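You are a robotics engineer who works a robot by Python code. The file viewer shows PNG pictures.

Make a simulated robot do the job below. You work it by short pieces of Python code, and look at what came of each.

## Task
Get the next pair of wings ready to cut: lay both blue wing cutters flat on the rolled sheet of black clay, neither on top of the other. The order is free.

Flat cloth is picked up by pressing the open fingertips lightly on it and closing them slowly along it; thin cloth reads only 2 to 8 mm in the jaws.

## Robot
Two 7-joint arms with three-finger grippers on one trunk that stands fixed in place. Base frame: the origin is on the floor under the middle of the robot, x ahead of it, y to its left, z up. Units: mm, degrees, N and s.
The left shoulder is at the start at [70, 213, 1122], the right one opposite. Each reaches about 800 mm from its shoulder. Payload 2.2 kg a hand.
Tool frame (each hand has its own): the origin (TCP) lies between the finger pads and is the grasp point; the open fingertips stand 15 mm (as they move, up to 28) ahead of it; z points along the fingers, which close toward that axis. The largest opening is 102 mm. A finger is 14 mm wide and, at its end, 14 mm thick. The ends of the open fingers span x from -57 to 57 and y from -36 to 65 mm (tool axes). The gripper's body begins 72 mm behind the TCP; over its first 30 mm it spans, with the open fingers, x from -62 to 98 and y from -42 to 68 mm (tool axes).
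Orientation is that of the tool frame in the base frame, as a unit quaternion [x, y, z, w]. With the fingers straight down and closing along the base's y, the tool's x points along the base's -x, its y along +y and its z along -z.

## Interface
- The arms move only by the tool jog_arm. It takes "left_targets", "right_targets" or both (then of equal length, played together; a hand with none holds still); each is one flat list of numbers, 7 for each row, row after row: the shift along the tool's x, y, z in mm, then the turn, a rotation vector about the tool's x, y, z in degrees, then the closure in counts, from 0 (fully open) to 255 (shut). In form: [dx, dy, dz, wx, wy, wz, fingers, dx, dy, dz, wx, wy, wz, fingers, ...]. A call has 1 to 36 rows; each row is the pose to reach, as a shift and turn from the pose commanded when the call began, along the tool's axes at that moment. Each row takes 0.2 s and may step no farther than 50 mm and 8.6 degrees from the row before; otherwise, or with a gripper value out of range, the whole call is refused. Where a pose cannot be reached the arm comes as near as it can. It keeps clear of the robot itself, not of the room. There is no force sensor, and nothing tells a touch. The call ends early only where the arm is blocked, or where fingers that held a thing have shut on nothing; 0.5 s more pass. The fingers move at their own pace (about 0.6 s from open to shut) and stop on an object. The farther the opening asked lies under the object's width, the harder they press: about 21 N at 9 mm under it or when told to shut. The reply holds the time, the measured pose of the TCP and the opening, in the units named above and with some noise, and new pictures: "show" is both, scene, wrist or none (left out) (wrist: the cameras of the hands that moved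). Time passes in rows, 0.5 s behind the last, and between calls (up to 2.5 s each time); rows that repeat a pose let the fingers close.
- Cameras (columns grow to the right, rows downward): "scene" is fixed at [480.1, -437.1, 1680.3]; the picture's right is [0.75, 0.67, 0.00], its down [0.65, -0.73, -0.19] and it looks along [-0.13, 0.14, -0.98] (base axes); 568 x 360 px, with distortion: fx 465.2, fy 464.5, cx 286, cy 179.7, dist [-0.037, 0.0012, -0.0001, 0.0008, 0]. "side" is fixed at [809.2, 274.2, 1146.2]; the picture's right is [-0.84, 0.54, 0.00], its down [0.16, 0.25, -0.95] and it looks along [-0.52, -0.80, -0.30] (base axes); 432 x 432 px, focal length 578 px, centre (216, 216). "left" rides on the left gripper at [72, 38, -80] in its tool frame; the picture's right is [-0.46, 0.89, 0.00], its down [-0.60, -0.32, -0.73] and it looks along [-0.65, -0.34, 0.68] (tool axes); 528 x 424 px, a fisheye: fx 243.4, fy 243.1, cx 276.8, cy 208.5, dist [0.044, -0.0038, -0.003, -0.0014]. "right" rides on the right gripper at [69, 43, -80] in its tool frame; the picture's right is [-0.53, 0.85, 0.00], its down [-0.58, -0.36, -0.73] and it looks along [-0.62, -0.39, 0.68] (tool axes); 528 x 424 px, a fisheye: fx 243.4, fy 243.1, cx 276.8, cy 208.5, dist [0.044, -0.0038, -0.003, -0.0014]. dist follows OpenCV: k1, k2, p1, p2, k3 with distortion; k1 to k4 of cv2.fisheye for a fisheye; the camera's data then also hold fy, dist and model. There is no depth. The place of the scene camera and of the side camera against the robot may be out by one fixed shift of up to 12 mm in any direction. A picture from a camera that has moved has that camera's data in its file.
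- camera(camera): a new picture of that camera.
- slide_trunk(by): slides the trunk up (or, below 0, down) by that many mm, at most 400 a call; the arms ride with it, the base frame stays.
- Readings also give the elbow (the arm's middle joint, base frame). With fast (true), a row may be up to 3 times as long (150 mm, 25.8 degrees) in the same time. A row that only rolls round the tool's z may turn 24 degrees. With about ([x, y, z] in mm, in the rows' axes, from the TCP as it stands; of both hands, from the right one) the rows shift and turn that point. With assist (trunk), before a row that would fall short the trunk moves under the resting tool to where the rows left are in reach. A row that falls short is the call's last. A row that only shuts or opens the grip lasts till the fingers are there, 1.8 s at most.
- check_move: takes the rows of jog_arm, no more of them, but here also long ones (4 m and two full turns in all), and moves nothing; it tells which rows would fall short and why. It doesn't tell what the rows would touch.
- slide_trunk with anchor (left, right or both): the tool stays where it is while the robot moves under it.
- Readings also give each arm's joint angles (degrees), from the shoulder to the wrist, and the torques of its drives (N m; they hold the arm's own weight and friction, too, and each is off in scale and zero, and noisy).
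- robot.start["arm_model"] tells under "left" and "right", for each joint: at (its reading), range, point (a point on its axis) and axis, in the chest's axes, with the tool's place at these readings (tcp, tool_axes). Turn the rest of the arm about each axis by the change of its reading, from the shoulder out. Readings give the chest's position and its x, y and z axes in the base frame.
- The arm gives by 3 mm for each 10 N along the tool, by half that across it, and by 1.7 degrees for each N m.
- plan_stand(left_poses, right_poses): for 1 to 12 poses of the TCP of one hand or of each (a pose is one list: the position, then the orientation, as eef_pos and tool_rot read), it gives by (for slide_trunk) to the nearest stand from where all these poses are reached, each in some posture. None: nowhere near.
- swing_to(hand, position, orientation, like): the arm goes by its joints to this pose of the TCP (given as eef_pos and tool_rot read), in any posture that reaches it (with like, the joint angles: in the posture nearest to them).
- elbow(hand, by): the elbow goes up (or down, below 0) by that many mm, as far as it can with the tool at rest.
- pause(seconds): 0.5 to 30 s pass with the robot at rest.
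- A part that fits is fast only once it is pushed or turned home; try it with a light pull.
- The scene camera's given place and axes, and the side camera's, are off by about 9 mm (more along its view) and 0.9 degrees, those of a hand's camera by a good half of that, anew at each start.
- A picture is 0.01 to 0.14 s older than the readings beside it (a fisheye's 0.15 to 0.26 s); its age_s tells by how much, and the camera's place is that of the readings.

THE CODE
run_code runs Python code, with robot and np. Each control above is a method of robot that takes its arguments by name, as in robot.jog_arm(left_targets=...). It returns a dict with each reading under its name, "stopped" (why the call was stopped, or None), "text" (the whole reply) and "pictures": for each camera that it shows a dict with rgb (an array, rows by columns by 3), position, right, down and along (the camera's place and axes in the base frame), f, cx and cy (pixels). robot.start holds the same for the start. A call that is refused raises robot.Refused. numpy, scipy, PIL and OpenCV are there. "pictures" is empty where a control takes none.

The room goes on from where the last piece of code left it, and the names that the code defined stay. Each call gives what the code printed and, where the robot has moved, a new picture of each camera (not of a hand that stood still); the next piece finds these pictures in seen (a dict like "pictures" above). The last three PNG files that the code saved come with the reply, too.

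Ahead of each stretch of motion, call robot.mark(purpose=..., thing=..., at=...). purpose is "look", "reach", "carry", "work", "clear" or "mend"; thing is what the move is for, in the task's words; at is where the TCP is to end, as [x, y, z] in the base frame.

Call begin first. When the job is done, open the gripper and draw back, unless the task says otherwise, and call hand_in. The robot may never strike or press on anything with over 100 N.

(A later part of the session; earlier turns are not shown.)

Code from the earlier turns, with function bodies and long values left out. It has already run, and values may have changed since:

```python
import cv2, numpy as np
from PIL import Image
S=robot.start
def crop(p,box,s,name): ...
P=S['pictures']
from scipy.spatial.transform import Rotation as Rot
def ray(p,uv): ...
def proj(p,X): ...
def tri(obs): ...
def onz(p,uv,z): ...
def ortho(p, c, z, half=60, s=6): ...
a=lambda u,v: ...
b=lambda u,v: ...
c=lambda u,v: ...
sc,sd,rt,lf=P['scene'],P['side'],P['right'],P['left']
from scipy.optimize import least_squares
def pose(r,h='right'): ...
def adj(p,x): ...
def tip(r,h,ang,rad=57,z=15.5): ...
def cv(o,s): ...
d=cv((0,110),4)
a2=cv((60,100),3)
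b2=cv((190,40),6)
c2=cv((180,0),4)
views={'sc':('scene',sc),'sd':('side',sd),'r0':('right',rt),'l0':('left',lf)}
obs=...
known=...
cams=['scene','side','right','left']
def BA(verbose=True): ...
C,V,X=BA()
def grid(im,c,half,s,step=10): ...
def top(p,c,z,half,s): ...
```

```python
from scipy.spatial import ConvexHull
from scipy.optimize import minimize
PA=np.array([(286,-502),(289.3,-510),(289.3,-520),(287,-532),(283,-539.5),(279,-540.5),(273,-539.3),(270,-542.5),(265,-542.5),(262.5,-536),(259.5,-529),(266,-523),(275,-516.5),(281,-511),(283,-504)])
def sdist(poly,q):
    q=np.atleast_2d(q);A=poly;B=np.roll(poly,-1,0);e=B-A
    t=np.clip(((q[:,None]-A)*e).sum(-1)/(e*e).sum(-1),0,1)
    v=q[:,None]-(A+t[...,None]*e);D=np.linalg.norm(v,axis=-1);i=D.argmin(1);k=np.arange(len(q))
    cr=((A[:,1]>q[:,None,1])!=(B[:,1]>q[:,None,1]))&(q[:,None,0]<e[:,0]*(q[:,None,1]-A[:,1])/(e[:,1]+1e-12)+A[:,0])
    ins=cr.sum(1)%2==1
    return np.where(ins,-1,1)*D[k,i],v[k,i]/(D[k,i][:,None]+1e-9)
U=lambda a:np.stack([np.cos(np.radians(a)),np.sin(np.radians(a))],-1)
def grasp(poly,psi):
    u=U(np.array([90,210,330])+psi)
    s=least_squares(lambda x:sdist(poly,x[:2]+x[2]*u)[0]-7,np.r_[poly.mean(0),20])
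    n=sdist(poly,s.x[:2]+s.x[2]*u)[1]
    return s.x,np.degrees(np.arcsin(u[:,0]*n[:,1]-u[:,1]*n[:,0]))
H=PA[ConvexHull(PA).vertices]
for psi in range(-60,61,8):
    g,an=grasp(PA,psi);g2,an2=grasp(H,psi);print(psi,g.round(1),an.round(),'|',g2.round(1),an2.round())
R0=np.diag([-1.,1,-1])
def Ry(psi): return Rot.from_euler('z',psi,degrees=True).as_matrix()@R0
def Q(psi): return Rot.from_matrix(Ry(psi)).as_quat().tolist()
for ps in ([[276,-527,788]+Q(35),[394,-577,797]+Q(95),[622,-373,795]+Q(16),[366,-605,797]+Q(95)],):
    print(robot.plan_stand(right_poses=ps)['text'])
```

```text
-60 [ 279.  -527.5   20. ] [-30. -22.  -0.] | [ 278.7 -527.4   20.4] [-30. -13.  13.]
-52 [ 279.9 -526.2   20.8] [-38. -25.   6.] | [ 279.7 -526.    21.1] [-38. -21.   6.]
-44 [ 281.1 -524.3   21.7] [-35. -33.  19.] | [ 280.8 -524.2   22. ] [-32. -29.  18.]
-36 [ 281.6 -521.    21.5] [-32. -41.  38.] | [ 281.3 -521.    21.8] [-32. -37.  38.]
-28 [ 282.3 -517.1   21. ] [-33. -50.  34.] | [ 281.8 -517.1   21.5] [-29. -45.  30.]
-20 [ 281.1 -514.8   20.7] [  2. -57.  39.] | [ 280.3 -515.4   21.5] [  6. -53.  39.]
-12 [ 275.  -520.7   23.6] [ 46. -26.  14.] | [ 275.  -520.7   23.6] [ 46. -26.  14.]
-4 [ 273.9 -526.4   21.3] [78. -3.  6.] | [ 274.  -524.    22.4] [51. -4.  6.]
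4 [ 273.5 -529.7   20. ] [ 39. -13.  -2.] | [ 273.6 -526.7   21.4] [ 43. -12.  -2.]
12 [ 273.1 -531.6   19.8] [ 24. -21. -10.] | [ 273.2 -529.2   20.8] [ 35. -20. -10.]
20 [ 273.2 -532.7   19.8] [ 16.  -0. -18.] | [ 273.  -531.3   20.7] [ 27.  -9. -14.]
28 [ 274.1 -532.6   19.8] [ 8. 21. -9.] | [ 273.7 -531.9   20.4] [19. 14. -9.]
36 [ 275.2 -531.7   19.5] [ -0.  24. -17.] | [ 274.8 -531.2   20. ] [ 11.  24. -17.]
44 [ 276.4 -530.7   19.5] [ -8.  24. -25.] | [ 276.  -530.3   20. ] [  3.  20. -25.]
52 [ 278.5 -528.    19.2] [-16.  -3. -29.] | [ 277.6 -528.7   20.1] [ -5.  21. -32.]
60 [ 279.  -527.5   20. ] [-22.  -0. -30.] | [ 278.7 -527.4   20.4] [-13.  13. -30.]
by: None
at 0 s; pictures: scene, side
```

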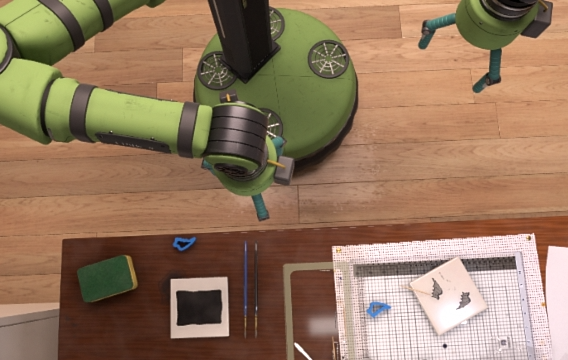

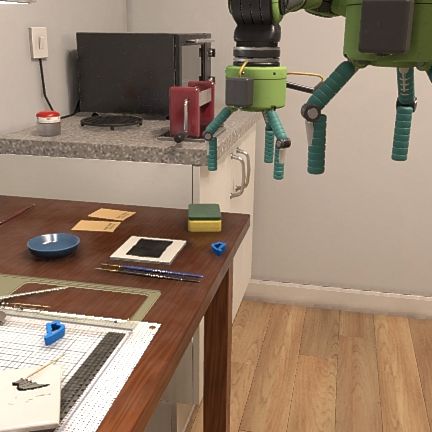

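```python
for p in [[276,-530,788]+Q(35),[394,-577,797]+Q(95),[622,-376,795]+Q(16),[366,-605,797]+Q(95),[610,-376,795]+Q(16),[600,-376,795]+Q(16),[590,-376,795]+Q(16)]:
    print(p[:3],robot.plan_stand(right_poses=[p])['text'])
AM=S['arm_model']['right']
def fk(q,zc=1122.3):
    R=np.eye(3);t=np.zeros(3);pts=[]
    for i in range(7):
        p=np.array(AM['point'][i]);ax=np.array(AM['axis'][i]);ax=ax/np.linalg.norm(ax)
        pts.append(R@p+t+[0,0,zc])
        Ri=Rot.from_rotvec(ax*np.radians(q[i]-AM['at'][i])).as_matrix()
        t=t+R@(p-Ri@p);R=R@Ri
    return R@np.array(AM['tcp'])+t+[0,0,zc],R@np.array(AM['tool_axes']).T,np.array(pts)
for e in (2,5,10,15,20,30,40,50,60):
    q=list(AM['at']);q[3]=e;p=fk(q)[2];print(e,np.linalg.norm(p[5]-p[1]))
```

```text
[276, -530, 788] by: 0.0
[394, -577, 797] by: -100.0
[622, -376, 795] by: None
[366, -605, 797] by: -100.0
[610, -376, 795] by: None
[600, -376, 795] by: None
[590, -376, 795] by: -100.0
2 580.8446851288136
5 581.88601761605
10 582.7365333450958
15 582.479524708935
20 581.1154832555585
30 575.0788501385483
40 564.672802161498
50 549.9769479543963
60 531.1037689720285
at 0 s; pictures: scene, side
```

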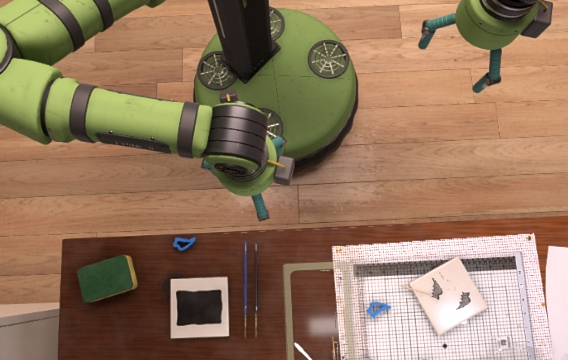

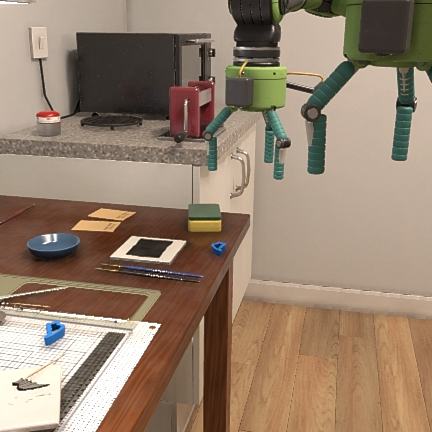

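```python
def row(t0,Ra,t,R,g): return list(Ra.T@(np.array(t,float)-t0))+list(np.degrees(Rot.from_matrix(Ra.T@R).as_rotvec()))+[g]
def lean(deg,az=-16.5): # fingers lean outward along azimuth az
    u=np.r_[U(az),0];return Rot.from_rotvec(np.cross([0,0,-1],u)*np.radians(deg)).as_matrix()
t0,Ra=pose(S)
for L in (0,2,3,4,6,8):
    r=robot.check_move(right_targets=row(t0,Ra,[620,-378,940],lean(L)@Ry(16),0)+row(t0,Ra,[620,-378,895],lean(L)@Ry(16),0))
    print(L,r['text'])
```

```text
0 every row is in reach
2 every row is in reach
3 every row is in reach
4 every row is in reach
6 every row is in reach
8 every row is in reach
at 0 s; pictures: scene, side
```

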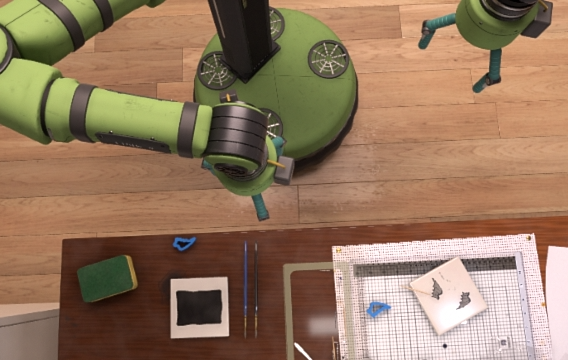

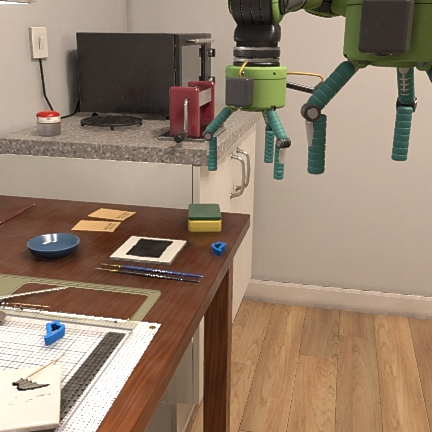

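```python
seq=[([274,-532,930],30),([274,-532,888],30),([274,-532,930],30),([394,-577,897],90),([394,-577,940],90),([620,-378,940],20),([620,-378,894],20),([620,-378,940],20),([366,-605,897],100)]
rr=[]
for t,p in seq: rr+=row(t0,Ra,t,Ry(p),0)
chk=robot.check_move(right_targets=rr)['text'];print(chk)
from scipy.spatial.transform import Slerp
cmd={'t':None,'R':None,'g':0}
log=[]
def send(rows,show='both'):
    fl=[]
    for t,R,g in rows: fl+=row(cmd['t'],cmd['R'],t,R,g)
    r=robot.jog_arm(right_targets=[float(x) for x in fl],show=show)
    cmd['t'],cmd['R'],cmd['g']=np.array(rows[-1][0],float),rows[-1][1],rows[-1][2]
    log.append(r)
    t,R=pose(r)
    print('stop',r['stopped'],'pos',t,'err',(t-cmd['t']).round(1),'rot err',np.degrees(Rot.from_matrix(R@cmd['R'].T).as_rotvec()).round(2),'w',r['right_grip_width'],'q',r['right_joint angles'],'chest',r['chest position'],'elbow',r['right_elbow'],'tq',r['right_joint torques'])
    return r
def path(ctrl,R1,g1,n,start=None,rs=(0,1),gs=(0,1)):
    t0_,R0_,g0=start or (cmd['t'],cmd['R'],cmd['g'])
    C_=np.array([t0_]+list(ctrl),float);sl=Slerp([0,1],Rot.from_matrix([R0_,R1]));out=[]
    for i in range(1,n+1):
        s=i/n;s=s*s*(3-2*s);B=C_.copy()
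        while len(B)>1:B=B[:-1]*(1-s)+B[1:]*s
        f=lambda w:float(np.clip((s-w[0])/(w[1]-w[0]),0,1))
        out.append((B[0],sl(f(rs)).as_matrix(),round(g0+(g1-g0)*f(gs))))
    return out
if 'every row' in chk:
    robot.mark(purpose='reach',thing='blue wing cutter near the table edge',at=[274,-532,789])
    r=robot.slide_trunk(by=-100);print(r['text'])
    cmd['t'],cmd['R']=pose(r);cmd['R']=Ry(0)
    r1=send(path([[285,-500,860],[274,-532,825]],Ry(30),115,9))
    print(robot.camera(camera='right')['text'])
```

```text
every row is in reach
clock: 1.8
left_eef_pos: [437.9, -30.8, 944.5]
left_tool_rot: [-0.001, 1.0, 0.0, 0.0]
left_grip_width: 99.8
left_joint angles: [94.5, 6.6, -69.7, 86.8, 93.5, -111.0, 81.6]
left_joint torques: [15.1, 1.32, 7.06, 0.2, -0.12, 0.12, 0.08]
left_elbow: [370.4, 222.6, 1055.8]
right_eef_pos: [326.0, -365.6, 866.0]
right_tool_rot: [0.0, 1.0, 0.0, 0.0]
right_grip_width: 99.5
right_joint angles: [9.7, 107.6, -7.7, 128.8, 105.1, -81.2, 34.9]
right_joint torques: [5.4, 9.51, 5.29, -0.62, -0.14, 0.11, 0.02]
right_elbow: [82.2, -503.0, 1114.3]
trunk travel left (down, up): [-559.0, 381.0]
chest position: [-0.3, -0.8, 1022.2]
chest axes: [[1.0, 0.0, 0.0002], [0.0, 1.0, -0.0001], [-0.0002, 0.0001, 1.0]]
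stop None pos [ 273.7 -532.   823. ] err [-0.3  0.  -2. ] rot err [0.08 0.14 0.02] w 52.5 q [35.5, 117.9, -54.5, 110.2, 106.9, -68.7, -33.2] chest [-0.1, -0.9, 1022.3] elbow [13.6, -490.0, 1134.1] tq [3.21, 11.53, 5.88, -0.58, 0.01, -0.06, 0.03]
taken
at 4 s; pictures: scene, right, left, side
```

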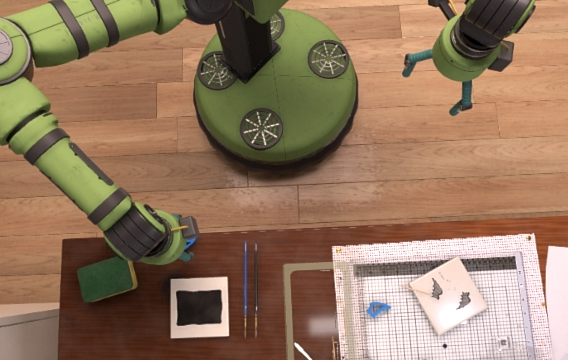

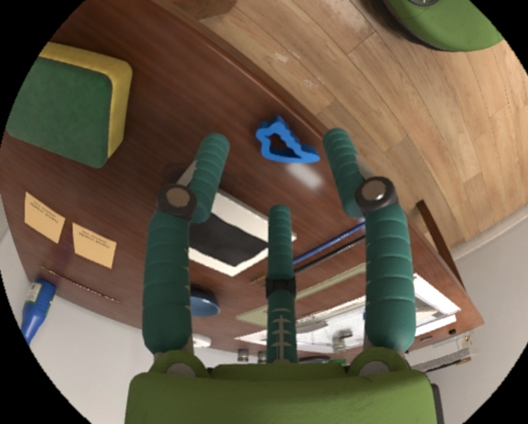

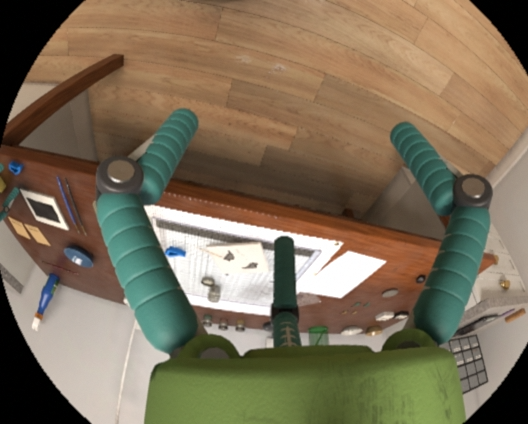

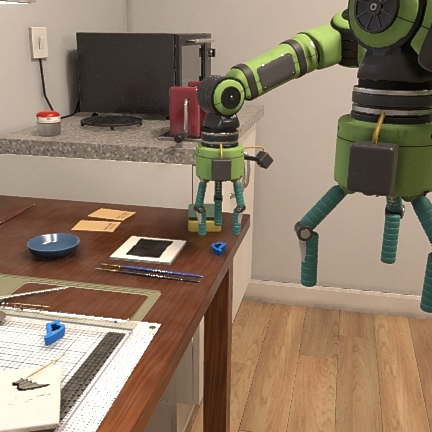

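```python
def snap(cam,n=4):
    rs=[robot.camera(camera=cam) for _ in range(n)]
    ps=[r['pictures'][cam] for r in rs];p=dict(ps[-1])
    for k in('position','right','down','along'): p[k]=np.mean([q[k] for q in ps],0)
    p['rgb']=np.mean([q['rgb'] for q in ps],0).astype(np.uint8)
    if cam=='right': print(list(rs[0].keys()),[q['position'].tolist() for q in ps])
    return p
w1=snap('right',3);s1=seen['side'];print(r1['pictures']['right']['position'],seen['right']['position'])
crop(w1,(170,100,380,290),6,'a.png');crop(s1,(170,190,270,270),12,'b.png')
Image.fromarray(top(adj(w1,C['right']),(278,-522),771,35,14)).save('c.png')
```

```text
['stopped', 'text', 'taken', 'pictures'] [[193.7, -529.7, 904.9], [193.7, -529.7, 904.9], [193.7, -529.7, 904.9]]
[ 193.7 -529.7  904.9] [ 193.7 -529.7  904.9]
at 4 s; pictures: a.png, b.png, c.png
```

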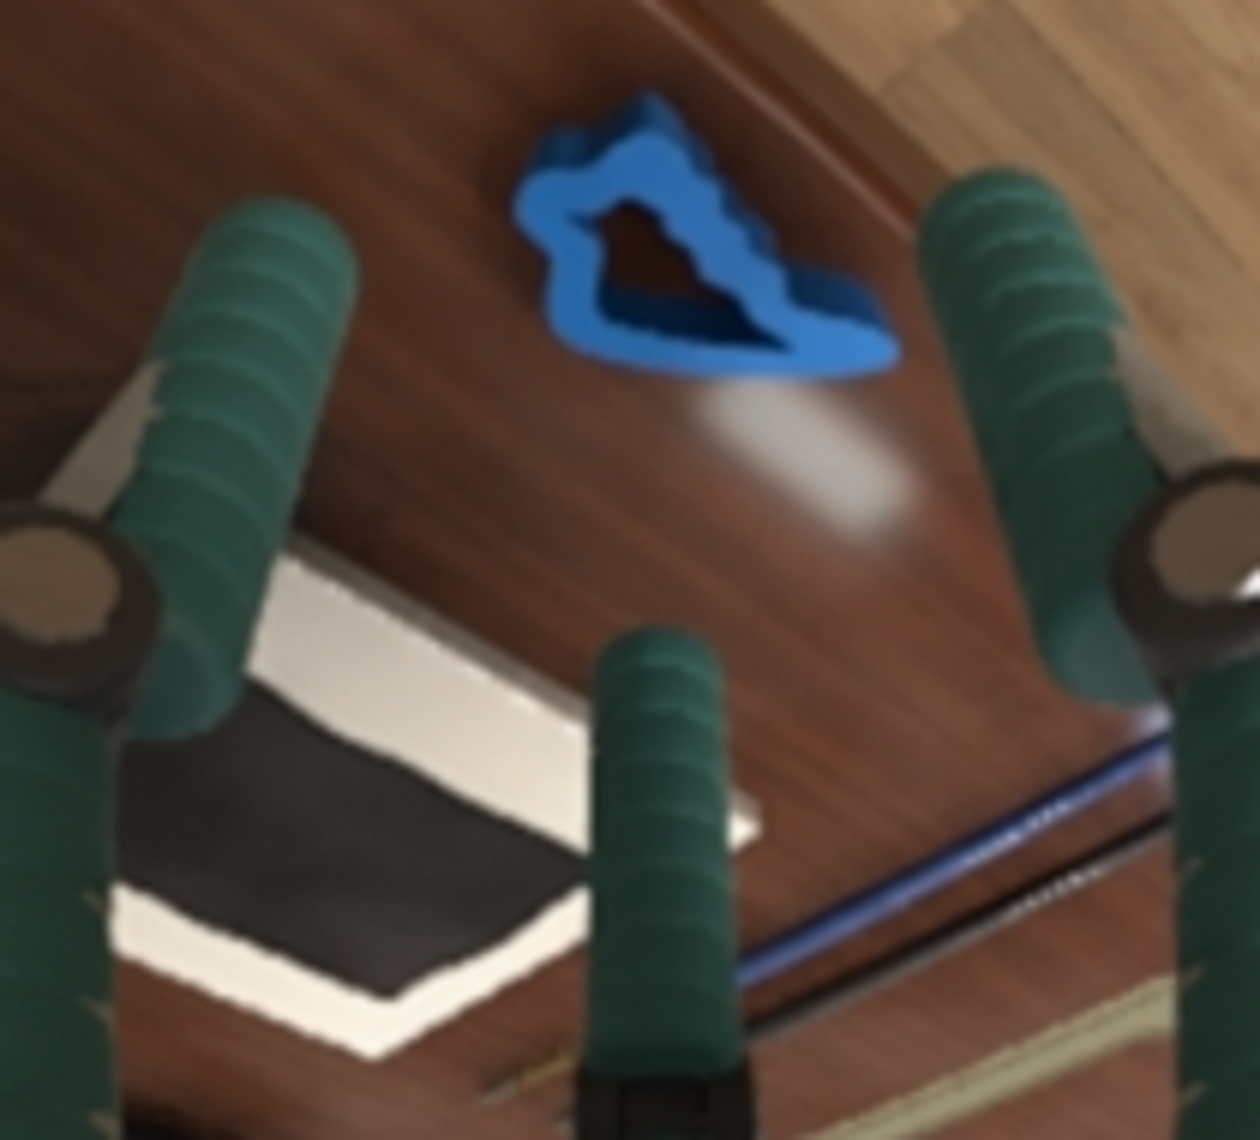

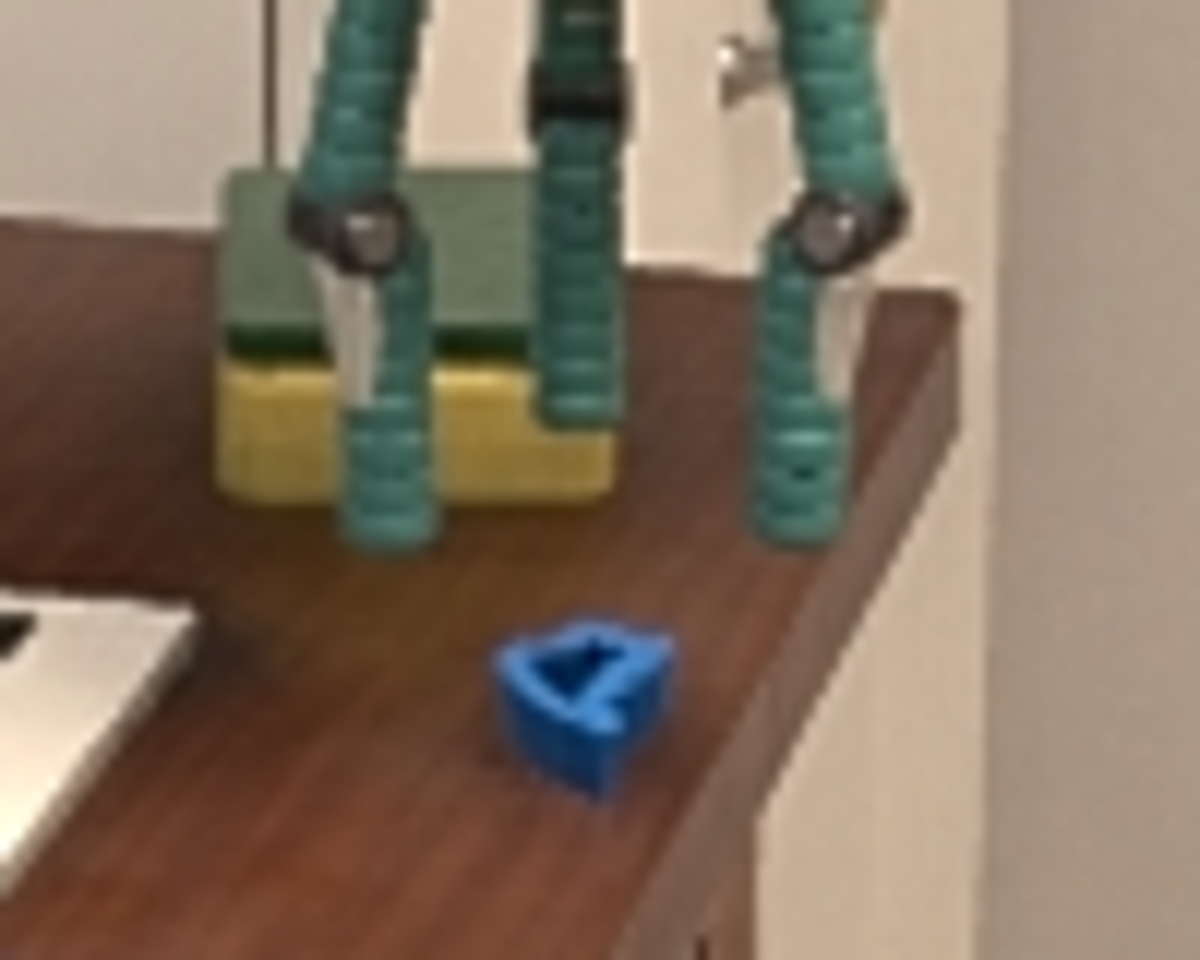

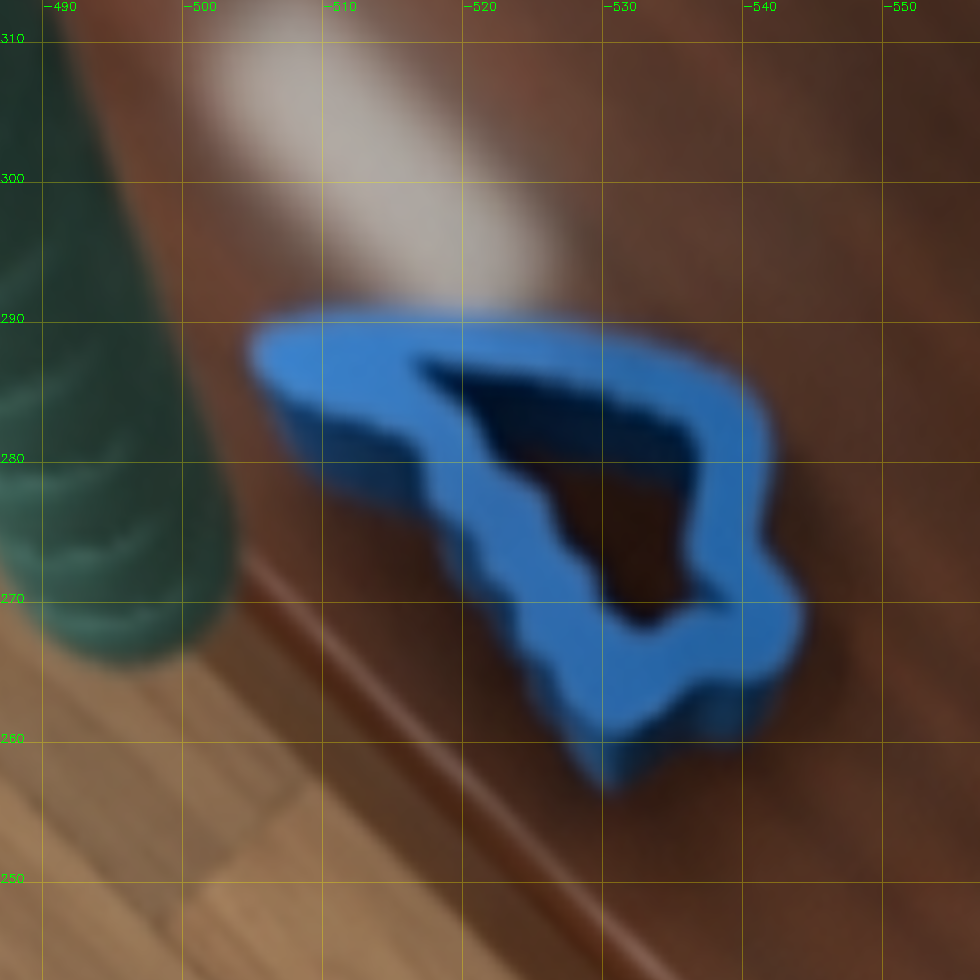

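```python
e=cv((170,100),6);f_=cv((170,190),12)
views['r1']=('right',w1)
obs['tNL'].append(('r1',e(762,829)));obs['tFL'].append(('r1',e(377,1060)))
obs['Atip']=[('sc',a(259,74)),('sd',f_(608,716)),('r0',c(266,143)),('r1',e(886,350))]
obs['Ain']=[('sc',(165+510/20-.5,228+285/20-.5)),('sd',f_(575,697)),('r1',e(795,350))]
obs['Abump']=[('sc',(165+205/20-.5,228+335/20-.5)),('sd',f_(592,630)),('r1',e(545,208))]
for z in (24,26,28):
  print(z,[(proj(V['sd'],tip(r1,'right',an,33.3,z))[0]-f_(*uv)).round(1) for an,uv in((210,(390,538)),(330,(580,418)),(90,(797,535)))],[(proj(adj(w1,C['right']),tip(r1,'right',an,33.3,z))[0]-e(*uv)).round(1) for an,uv in((210,(658,668)),(330,(282,265)),(90,(994,233)))])
known+=[('sd',tip(r1,'right',an,33.3,26),f_(*uv)) for an,uv in((210,(390,538)),(330,(580,418)),(90,(797,535)))]
known+=[('r1',tip(r1,'right',an,33.3,25),e(*uv)) for an,uv in((210,(658,668)),(330,(282,265)),(90,(994,233)))]
C,V,X=BA()
zt=np.mean([X[k][2] for k in('Atip','Ain','Abump')])
Image.fromarray(top(V['r1'],(278,-522),zt,35,14)).save('c.png')
Image.fromarray(np.hstack([top(V[k],(380,-590),767,80,4) for k in ('r1','sc')])).save('b.png')
for z in (756,758,760): print(z,(proj(V['sd'],[X['Atip'][0],X['Atip'][1],z])[0]+.5-[170,190])*12)
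```

```text
24 [array([-0.4, -2. ]), array([-1.2, -1.2]), array([-1.5, -2. ])] [array([0., 1.]), array([-0.5,  1. ]), array([0.5, 1.4])]
26 [array([-0.4, -0.9]), array([-1.3, -0.2]), array([-1.5, -0.9])] [array([-0. , -1.4]), array([ 0.2, -1.2]), array([-0.3, -0.7])]
28 [array([-0.4,  0.2]), array([-1.3,  0.8]), array([-1.6,  0.1])] [array([-0.1, -3.8]), array([ 0.9, -3.3]), array([-1.1, -2.7])]
scene [ -6.02 -12.32  27.79   0.05  -0.72  -0.36]
side [ 8.59  9.45 -6.21 -0.21 -0.07 -0.55]
right [ 0.4  -2.95  5.89 -0.39  0.18  0.2 ]
left [-5.92  3.93  0.96 -0.13  0.2  -0.35]
tNL [ 382.4 -517.   764.9] [('sc', [0.2, -0.3]), ('sd', [-0.6, -0.5]), ('r0', [-0.7, 0.1]), ('l0', [-0.6, 0.7]), ('r1', [0.6, 0.0])]
tFL [ 458.4 -593.   765.2] [('sc', [0.1, -0.0]), ('sd', [-0.2, 0.0]), ('r0', [-0.1, 0.1]), ('l0', [0.1, -0.4]), ('r1', [-0.0, -0.3])]
tFR [ 381.4 -670.2  765.2] [('sc', [-0.5, 0.3]), ('sd', [-0.2, -0.0]), ('r0', [0.4, -0.5]), ('l0', [0.3, -0.6])]
tNR [ 305.5 -593.9  765.1] [('sc', [-0.0, 0.1]), ('sd', [0.3, 0.2]), ('l0', [-0.0, 0.3])]
pin [ 503.8 -340.1  759.3] [('sc', [-0.2, 0.0]), ('sd', [0.2, 0.2]), ('r0', [0.1, 0.4])]
matc [ 489.4 -342.3  759.6] [('sc', [-0.4, 0.1]), ('sd', [0.1, 0.1]), ('r0', [0.2, 0.2])]
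Atip [ 287.5 -506.2  770.9] [('sc', [0.6, -0.3]), ('sd', [-0.1, 1.0]), ('r0', [-1.2, 1.6]), ('r1', [0.3, -0.2])]
Btip [ 642.  -355.   777.2] [('sc', [0.0, 0.0]), ('sd', [0.2, 0.1]), ('r0', [-0.2, 0.1]), ('l0', [0.2, 0.3])]
brush [ 360.4 -445.5  761.4] [('sc', [0.1, -0.2]), ('sd', [-0.2, -0.1]), ('r0', [-0.1, -0.1]), ('l0', [0.2, -0.0])]
brushf [ 456.1 -547.1  763.4] [('sc', [0.1, 0.6]), ('sd', [0.6, 0.0]), ('r0', [0.1, 0.0])]
tool [ 555.7 -521.8  758.8] [('sc', [0.0, 0.2]), ('sd', [0.2, 0.1]), ('r0', [0.0, 0.1])]
card [ 462.2 -781.1  760.1] [('sd', [-0.0, -0.4]), ('r0', [-0.1, -0.4]), ('l0', [0.7, 0.0])]
tile2 [ 642.1 -298.4  770.1] [('sc', [-0.4, -0.2]), ('sd', [-0.3, 0.2]), ('r0', [0.6, 0.2]), ('l0', [-0.5, -0.2])]
Ain [ 286.4 -516.5  772.3] [('sc', [0.5, -0.5]), ('sd', [0.0, -0.1]), ('r1', [-0.2, -0.0])]
Abump [ 268.3 -541.2  771.8] [('sc', [-0.1, 0.3]), ('sd', [-0.4, -0.3]), ('r1', [0.2, -0.2])]
[('sd', [1.6, 0.2]), ('sd', [0.4, 0.3]), ('sd', [0.0, -0.3]), ('sd', [0.5, -0.4]), ('sd', [-1.3, -0.3]), ('sc', [0.2, 0.2]), ('sc', [-0.4, -0.9]), ('r0', [0.4, -0.5]), ('r0', [-0.6, 1.4]), ('r0', [-0.2, -2.2]), ('l0', [-0.3, 0.8]), ('l0', [-0.7, -0.7]), ('sd', [1.0, -0.5]), ('sd', [0.1, 0.2]), ('sd', [-0.2, -0.6]), ('r1', [-0.2, -0.5]), ('r1', [-0.3, -0.3]), ('r1', [0.1, 0.6])]
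756 [605.68359745 822.10406936]
758 [605.83202319 809.43536011]
760 [605.98062784 796.75137983]
at 4 s; pictures: c.png, b.png
```

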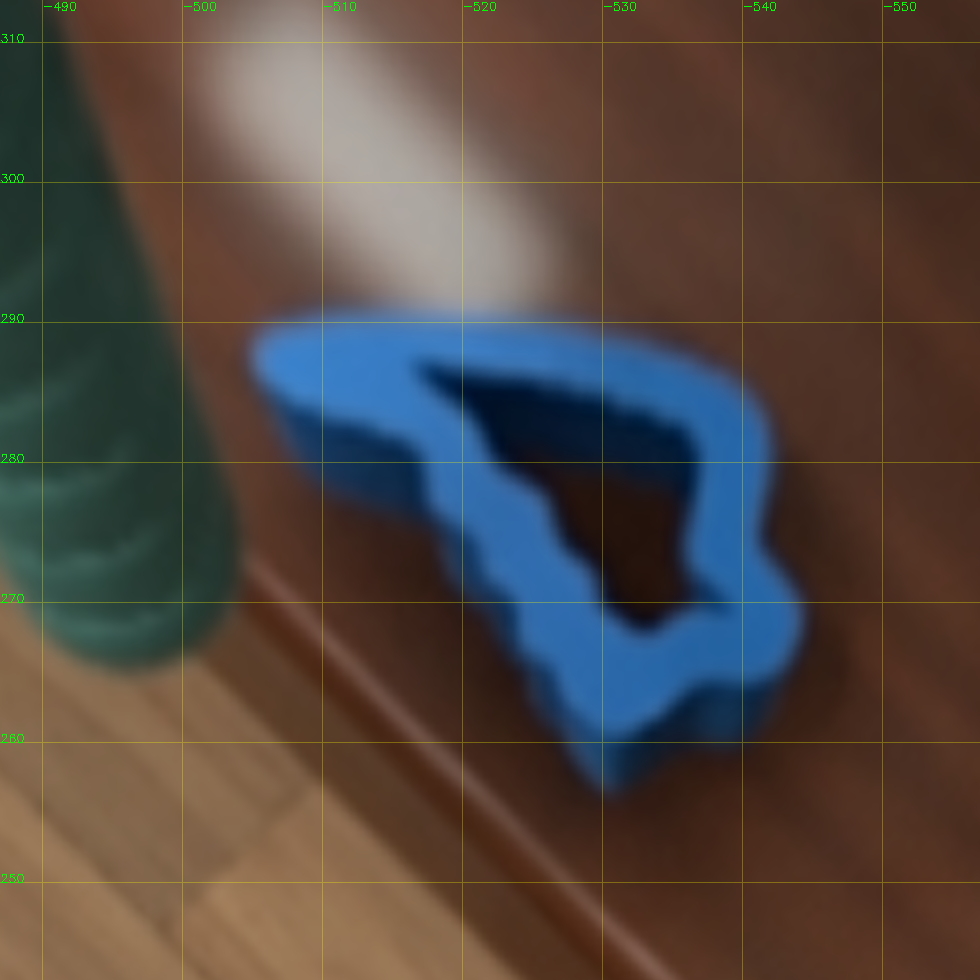

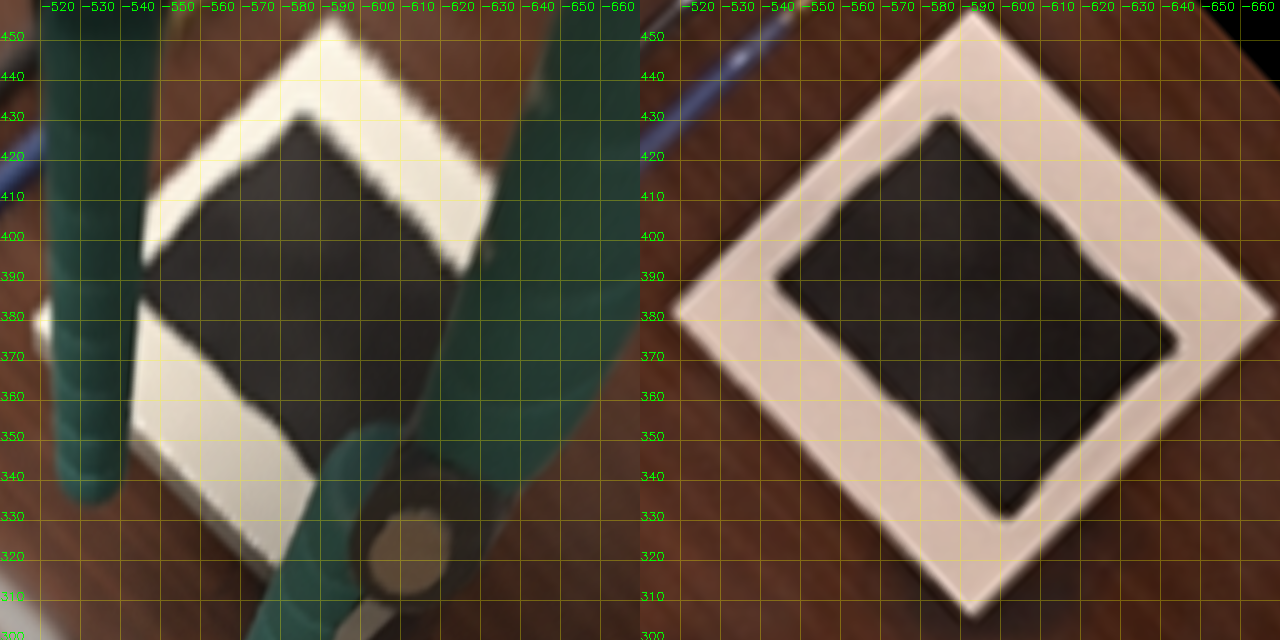

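```python
px=[(249,350),(262,325),(310,312),(400,308),(520,313),(620,328),(700,352),(750,382),(772,425),(772,470),(762,520),(766,548),(790,575),(803,615),(790,660),(760,680),(700,680),(680,695),(650,725),(615,740),(585,730),(560,695),(552,665),(522,645),(515,605),(485,580),(470,535),(435,505),(425,460),(410,435),(330,412),(270,385)]
PA=np.array([(313-v/14,-487-u/14) for u,v in px]);H=PA[ConvexHull(PA).vertices]
for psi in range(10,80,5):
    g,an=grasp(PA,psi);g2,an2=grasp(H,psi);print(psi,g.round(1),an.round(),'|',g2.round(1),an2.round())
# fit the mirrored outline to cutter B
def rot2(a): a=np.radians(a);return np.array([[np.cos(a),-np.sin(a)],[np.sin(a),np.cos(a)]])
cA=np.array([277,-529.])
def blue(im): im=im.astype(int);return (im[...,2]-im[...,0]>55)
def draw(im,poly,c,half,s,col=(255,0,0)):
    im=np.ascontiguousarray(im);q=np.stack([(c[1]-poly[:,1]+half)*s,(c[0]-poly[:,0]+half)*s],1).round().astype(np.int32);cv2.polylines(im,[q],True,col,1);return im
o=ortho(V['sc'],(625,-372),777,35,10);cn=max(cv2.findContours(blue(o).astype(np.uint8),0,1)[0],key=len)[::6,0]
cb=np.stack([660-cn[:,1]/10,-337-cn[:,0]/10],1)
mk=lambda x:((PA-cA)*[-1,1])@rot2(x[2]).T+x[:2]
s=least_squares(lambda x:sdist(mk(x),cb)[0],[625,-374,-60]);xB=s.x;PB=mk(xB);print(xB,np.std(s.fun))
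Image.fromarray(draw(o,PB,(625,-372),35,10)).save('a.png')
o=ortho(V['sc'],(382,-593),767.5,55,10);m=(o.mean(-1)<125).astype(np.uint8);n,l=cv2.connectedComponents(m);cn=max(cv2.findContours((l==l[550,550]).astype(np.uint8),0,1)[0],key=len)[::25,0]
CL=np.stack([437-cn[:,1]/10,-538-cn[:,0]/10],1);print(cv2.minAreaRect(CL.astype(np.float32)))
print(cv2.minAreaRect(PA.astype(np.float32)),cv2.minAreaRect(PB.astype(np.float32)))
```

```text
10 [ 275.  -533.6   20.2] [ 39.  -6. -10.] | [ 274.7 -531.1   21.3] [ 32. -10.   3.]
15 [ 275.1 -534.2   20. ] [ 3. -0. -5.] | [ 274.7 -532.    21.1] [ 27. -11.  -2.]
20 [ 275.3 -534.2   20. ] [ 7. 10. -7.] | [ 274.8 -532.8   20.9] [22. -0. -7.]
25 [ 275.8 -534.    19.8] [ 12.  19. -12.] | [ 275.2 -533.    20.7] [ 17.  14. -12.]
30 [ 276.4 -533.8   19.7] [ 16.  14. -17.] | [ 275.8 -532.8   20.6] [ 12.  14. -13.]
35 [ 277.  -533.5   19.7] [-25.  22. -14.] | [ 276.3 -532.7   20.5] [  7.  13. -14.]
40 [ 277.6 -532.6   19.7] [-24.  35. -19.] | [ 277.  -532.1   20.4] [  2.  28. -19.]
45 [ 278.5 -531.4   19.5] [-27.  33. -24.] | [ 277.8 -531.3   20.3] [ -3.  24. -24.]
50 [ 279.6 -530.    19.3] [-33.  48. -22.] | [ 278.6 -530.4   20.3] [ -8.  19. -22.]
55 [ 279.9 -529.4   19.7] [-28.  -5. -27.] | [ 279.2 -529.7   20.5] [-13.  14. -27.]
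60 [ 280.3 -528.8   20.3] [-23.   0. -32.] | [ 279.8 -528.9   20.8] [-18.   9. -32.]
65 [ 280.8 -528.3   20.9] [-19.  -5. -37.] | [ 280.5 -528.    21.3] [-23.   4. -37.]
70 [ 281.5 -527.5   21.5] [-16.  11. -37.] | [ 281.1 -527.2   21.9] [-28.   9. -37.]
75 [ 282.3 -526.1   22. ] [-56.  12. -42.] | [ 281.9 -525.7   22.5] [-33.  12. -42.]
[ 624.88039945 -374.88902943  -67.91024098] 0.3656160832301097
((381.49688720703125, -592.9468994140625), (86.11836242675781, 64.55573272705078), 45.66194152832031)
((280.7920227050781, -527.8250122070312), (43.100486755371094, 25.463985443115234), 42.39744186401367) ((624.5430908203125, -370.93341064453125), (43.100521087646484, 25.463960647583008), 69.69233703613281)
at 4 s; pictures: a.png
```

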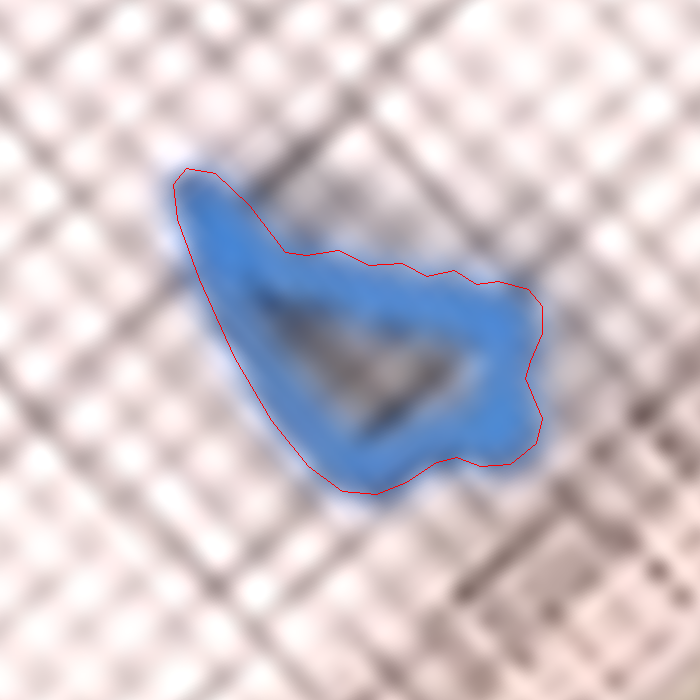

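```python
psiA=28;gA=grasp(PA,psiA)[0];psiB=24;gB=grasp(PB,psiB)[0];print(gA,gB)
def placed(Pp,g,x): return (Pp-g[:2])@rot2(x[2]).T+x[:2]
def margins(xa,xb):
    A_=placed(PA,gA,xa);B_=placed(PB,gB,xb)
    F=xb[:2]+25*U(np.array([90,210,330])+psiB+xb[2])
    return np.array([-sdist(CL,A_)[0].max(),-sdist(CL,B_)[0].max(),min(sdist(A_,B_)[0].min(),sdist(B_,A_)[0].min()),sdist(A_,F)[0].min()-7])
cc=np.array([381.5,-593])
res=[]
for side in (1,-1):
  for ra in (-25,0,30,50,70):
    for rb in (-75,-40,0,40,60,80):
        def f(x):
            m=margins(np.r_[x[:2],ra],np.r_[x[2:],rb])+[0,0,0,2];return np.log(np.exp(-2*m).sum())/2
        x0=np.r_[cc+side*20*U(45)-6*U(65+ra),cc-side*20*U(45)-6*U(47+rb)]
        s=minimize(lambda x:f(x+x0),np.zeros(4),method='Nelder-Mead',options=dict(initial_simplex=np.vstack([np.zeros(4),4*np.eye(4)]),maxfev=160))
        x=s.x+x0;res.append((s.fun,side,ra,rb,x.round(1),margins(np.r_[x[:2],ra],np.r_[x[2:],rb]).round(1)))
for r_ in sorted(res,key=lambda r:r[0])[:22]: print(r_[1:])
```

```text
[ 276.14118772 -533.90567926   19.75764221] [ 620.65639047 -377.51777889   19.755339  ]
(-1, 70, 60, array([ 376.7, -612.6,  398. , -584.5]), array([ 7.8,  7.8, 12.7,  6. ]))
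(1, 70, 80, array([ 404.5, -584.8,  372.5, -614.8]), array([ 7.8,  7.7, 12.2,  5.9]))
(-1, 70, -75, array([ 375.8, -611.9,  390.8, -571.9]), array([ 7.6,  7.7, 13.4,  5.7]))
(1, 50, -75, array([ 405.1, -587.1,  360.6, -597.3]), array([ 7.7,  7.6, 10.6,  5.8]))
(1, 50, 80, array([ 405.2, -587.1,  372.2, -614.8]), array([ 7.6,  7.5, 11.3,  5.7]))
(-1, 50, -75, array([ 375.1, -611.5,  391.1, -572. ]), array([7.5, 7.6, 9.5, 5.6]))
(1, 70, 0, array([ 404.8, -584.8,  358.9, -600.9]), array([7.5, 7.3, 8.8, 5.6]))
(-1, 30, -75, array([ 369.5, -608.9,  392.3, -573.2]), array([7.3, 7.3, 7.4, 6.6]))
(1, 50, -40, array([ 402.7, -583.4,  369.9, -610.4]), array([7.2, 7.2, 7.3, 5.6]))
(1, 50, 0, array([ 404.1, -584.6,  361. , -603.3]), array([7.2, 7.2, 7.9, 5.3]))
(-1, 70, 40, array([ 376.5, -613.3,  396. , -592.2]), array([7.2, 7.2, 7.3, 6. ]))
(1, 70, -75, array([ 405.5, -584.9,  359.7, -597.2]), array([ 7. ,  7. , 13.7,  5.1]))
(1, 70, -40, array([ 404. , -582.6,  370. , -611. ]), array([6.7, 6.8, 6.9, 7.7]))
(1, 30, -75, array([ 402.7, -592.8,  359.6, -597.2]), array([6.8, 6.9, 6.7, 6.3]))
(1, 70, 60, array([ 406.2, -585. ,  368.3, -613.8]), array([ 6.5,  6.4, 18. ,  4.6]))
(1, 30, 80, array([ 403.4, -592.8,  370.4, -614.8]), array([6.3, 6.3, 8.9, 4.6]))
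(1, 50, 40, array([ 401.9, -581.5,  370.8, -618. ]), array([ 6.3,  6.3, 12.7,  4.5]))
(1, 50, 60, array([ 407.3, -587.2,  367.7, -613.8]), array([ 6.1,  6. , 17.4,  4.2]))
(-1, 70, -40, array([ 376.9, -615.5,  380.4, -575.8]), array([6. , 6. , 8.5, 4.2]))
(-1, 50, 40, array([ 375.7, -614.2,  395.3, -589.8]), array([5.9, 5.8, 8. , 3.7]))
(-1, 0, -75, array([ 358.3, -600.7,  391.3, -569.4]), array([5.8, 5.8, 5.8, 4.3]))
(-1, 50, 60, array([ 373.7, -612.4,  397.9, -581.3]), array([ 5.9,  5.6, 14.6,  3.7]))
at 4 s; pictures: none, as the robot has not moved
```

```python
cmd['t']=np.array([273.7,-532.1,823.2])
robot.mark(purpose='reach',thing='blue wing cutter near the table edge',at=[276.2,-533.6,791.5])
rows=path([[276.2,-533.6,810],[276.2,-533.6,791.5]],Ry(psiA),130,5)
T=rows[-1][0]
rows+=[(T,Ry(psiA),g) for g in (155,180,205)]
r2=send(rows)
w2=snap('right',1);s2=snap('side',1)
crop(w2,(200,120,360,250),7,'a.png');crop(s2,(170,200,270,280),12,'b.png')
```

```text
stop None pos [ 276.  -534.2  790.9] err [-0.2 -0.6 -0.6] rot err [-0.06  0.22 -0.23] w 22.4 q [33.8, 115.0, -57.4, 109.5, 104.1, -64.5, -29.9] chest [-0.1, -0.9, 1022.3] elbow [26.5, -496.1, 1118.7] tq [3.39, 11.56, 5.63, -0.58, -0.07, -0.01, -0.02]
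['stopped', 'text', 'taken', 'pictures'] [[196.4, -526.6, 872.6]]
at 7 s; pictures: scene, right, side, a.png, b.png
```

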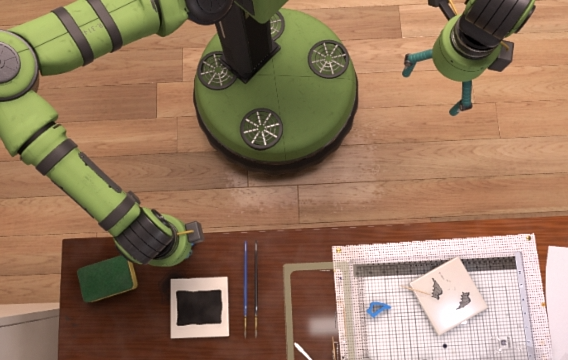

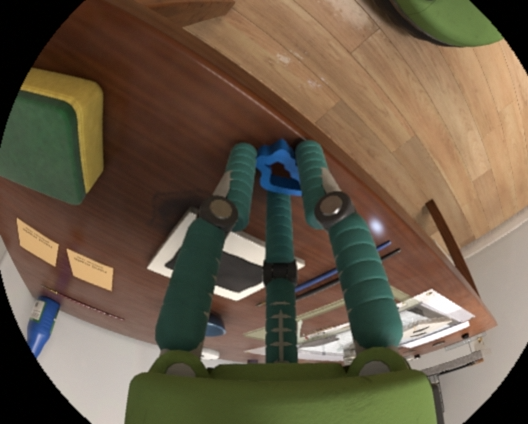

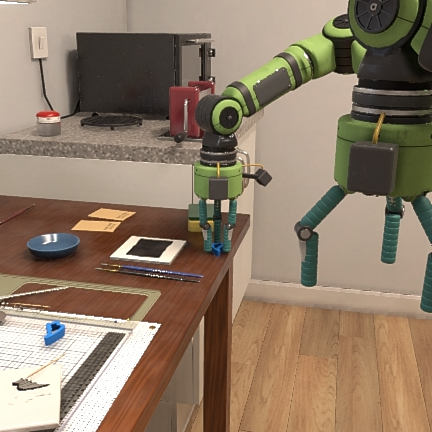

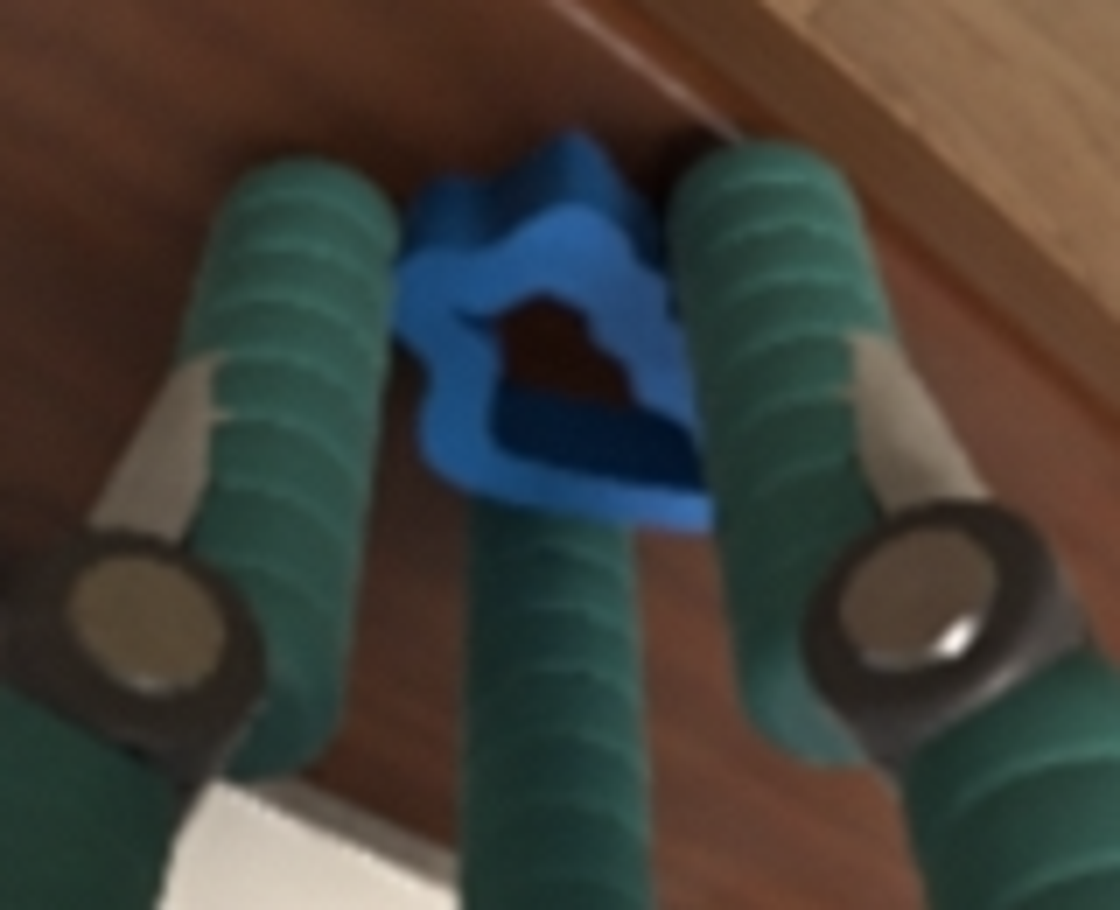

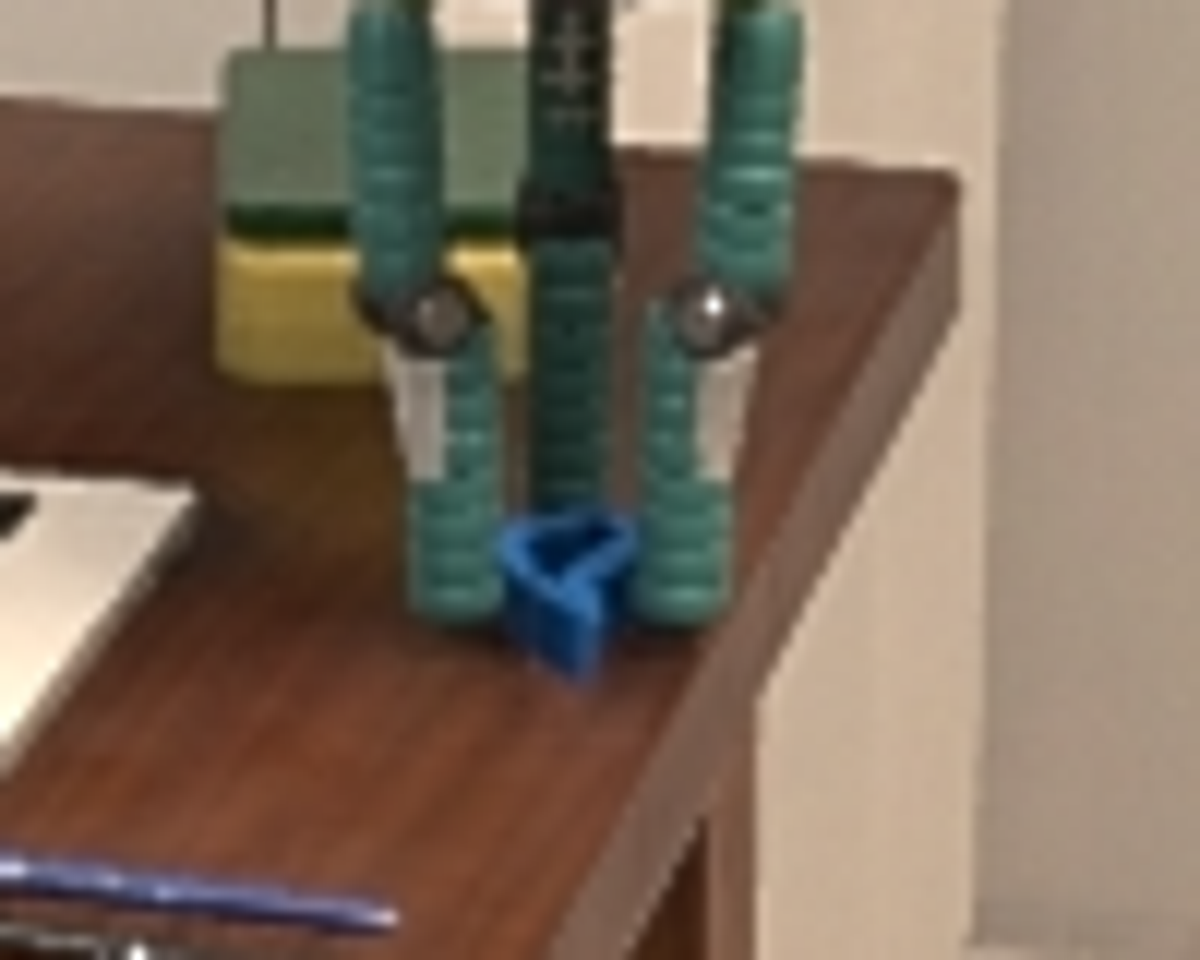

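```python
W2=adj(w2,C['right'])
o=top(W2,(278,-530),771.7,30,14)
PA2=(PA-gA[:2])@rot2(-7).T+[277,-533.6]
Image.fromarray(draw(o,PA2,(278,-530),30,14)).save('a.png')
s2=snap('side',4)
crop(s2,(105,228,195,273),14,'b.png');crop(w2,(140,200,320,310),7,'c.png')
```

```text
at 7 s; pictures: a.png, b.png, c.png
```

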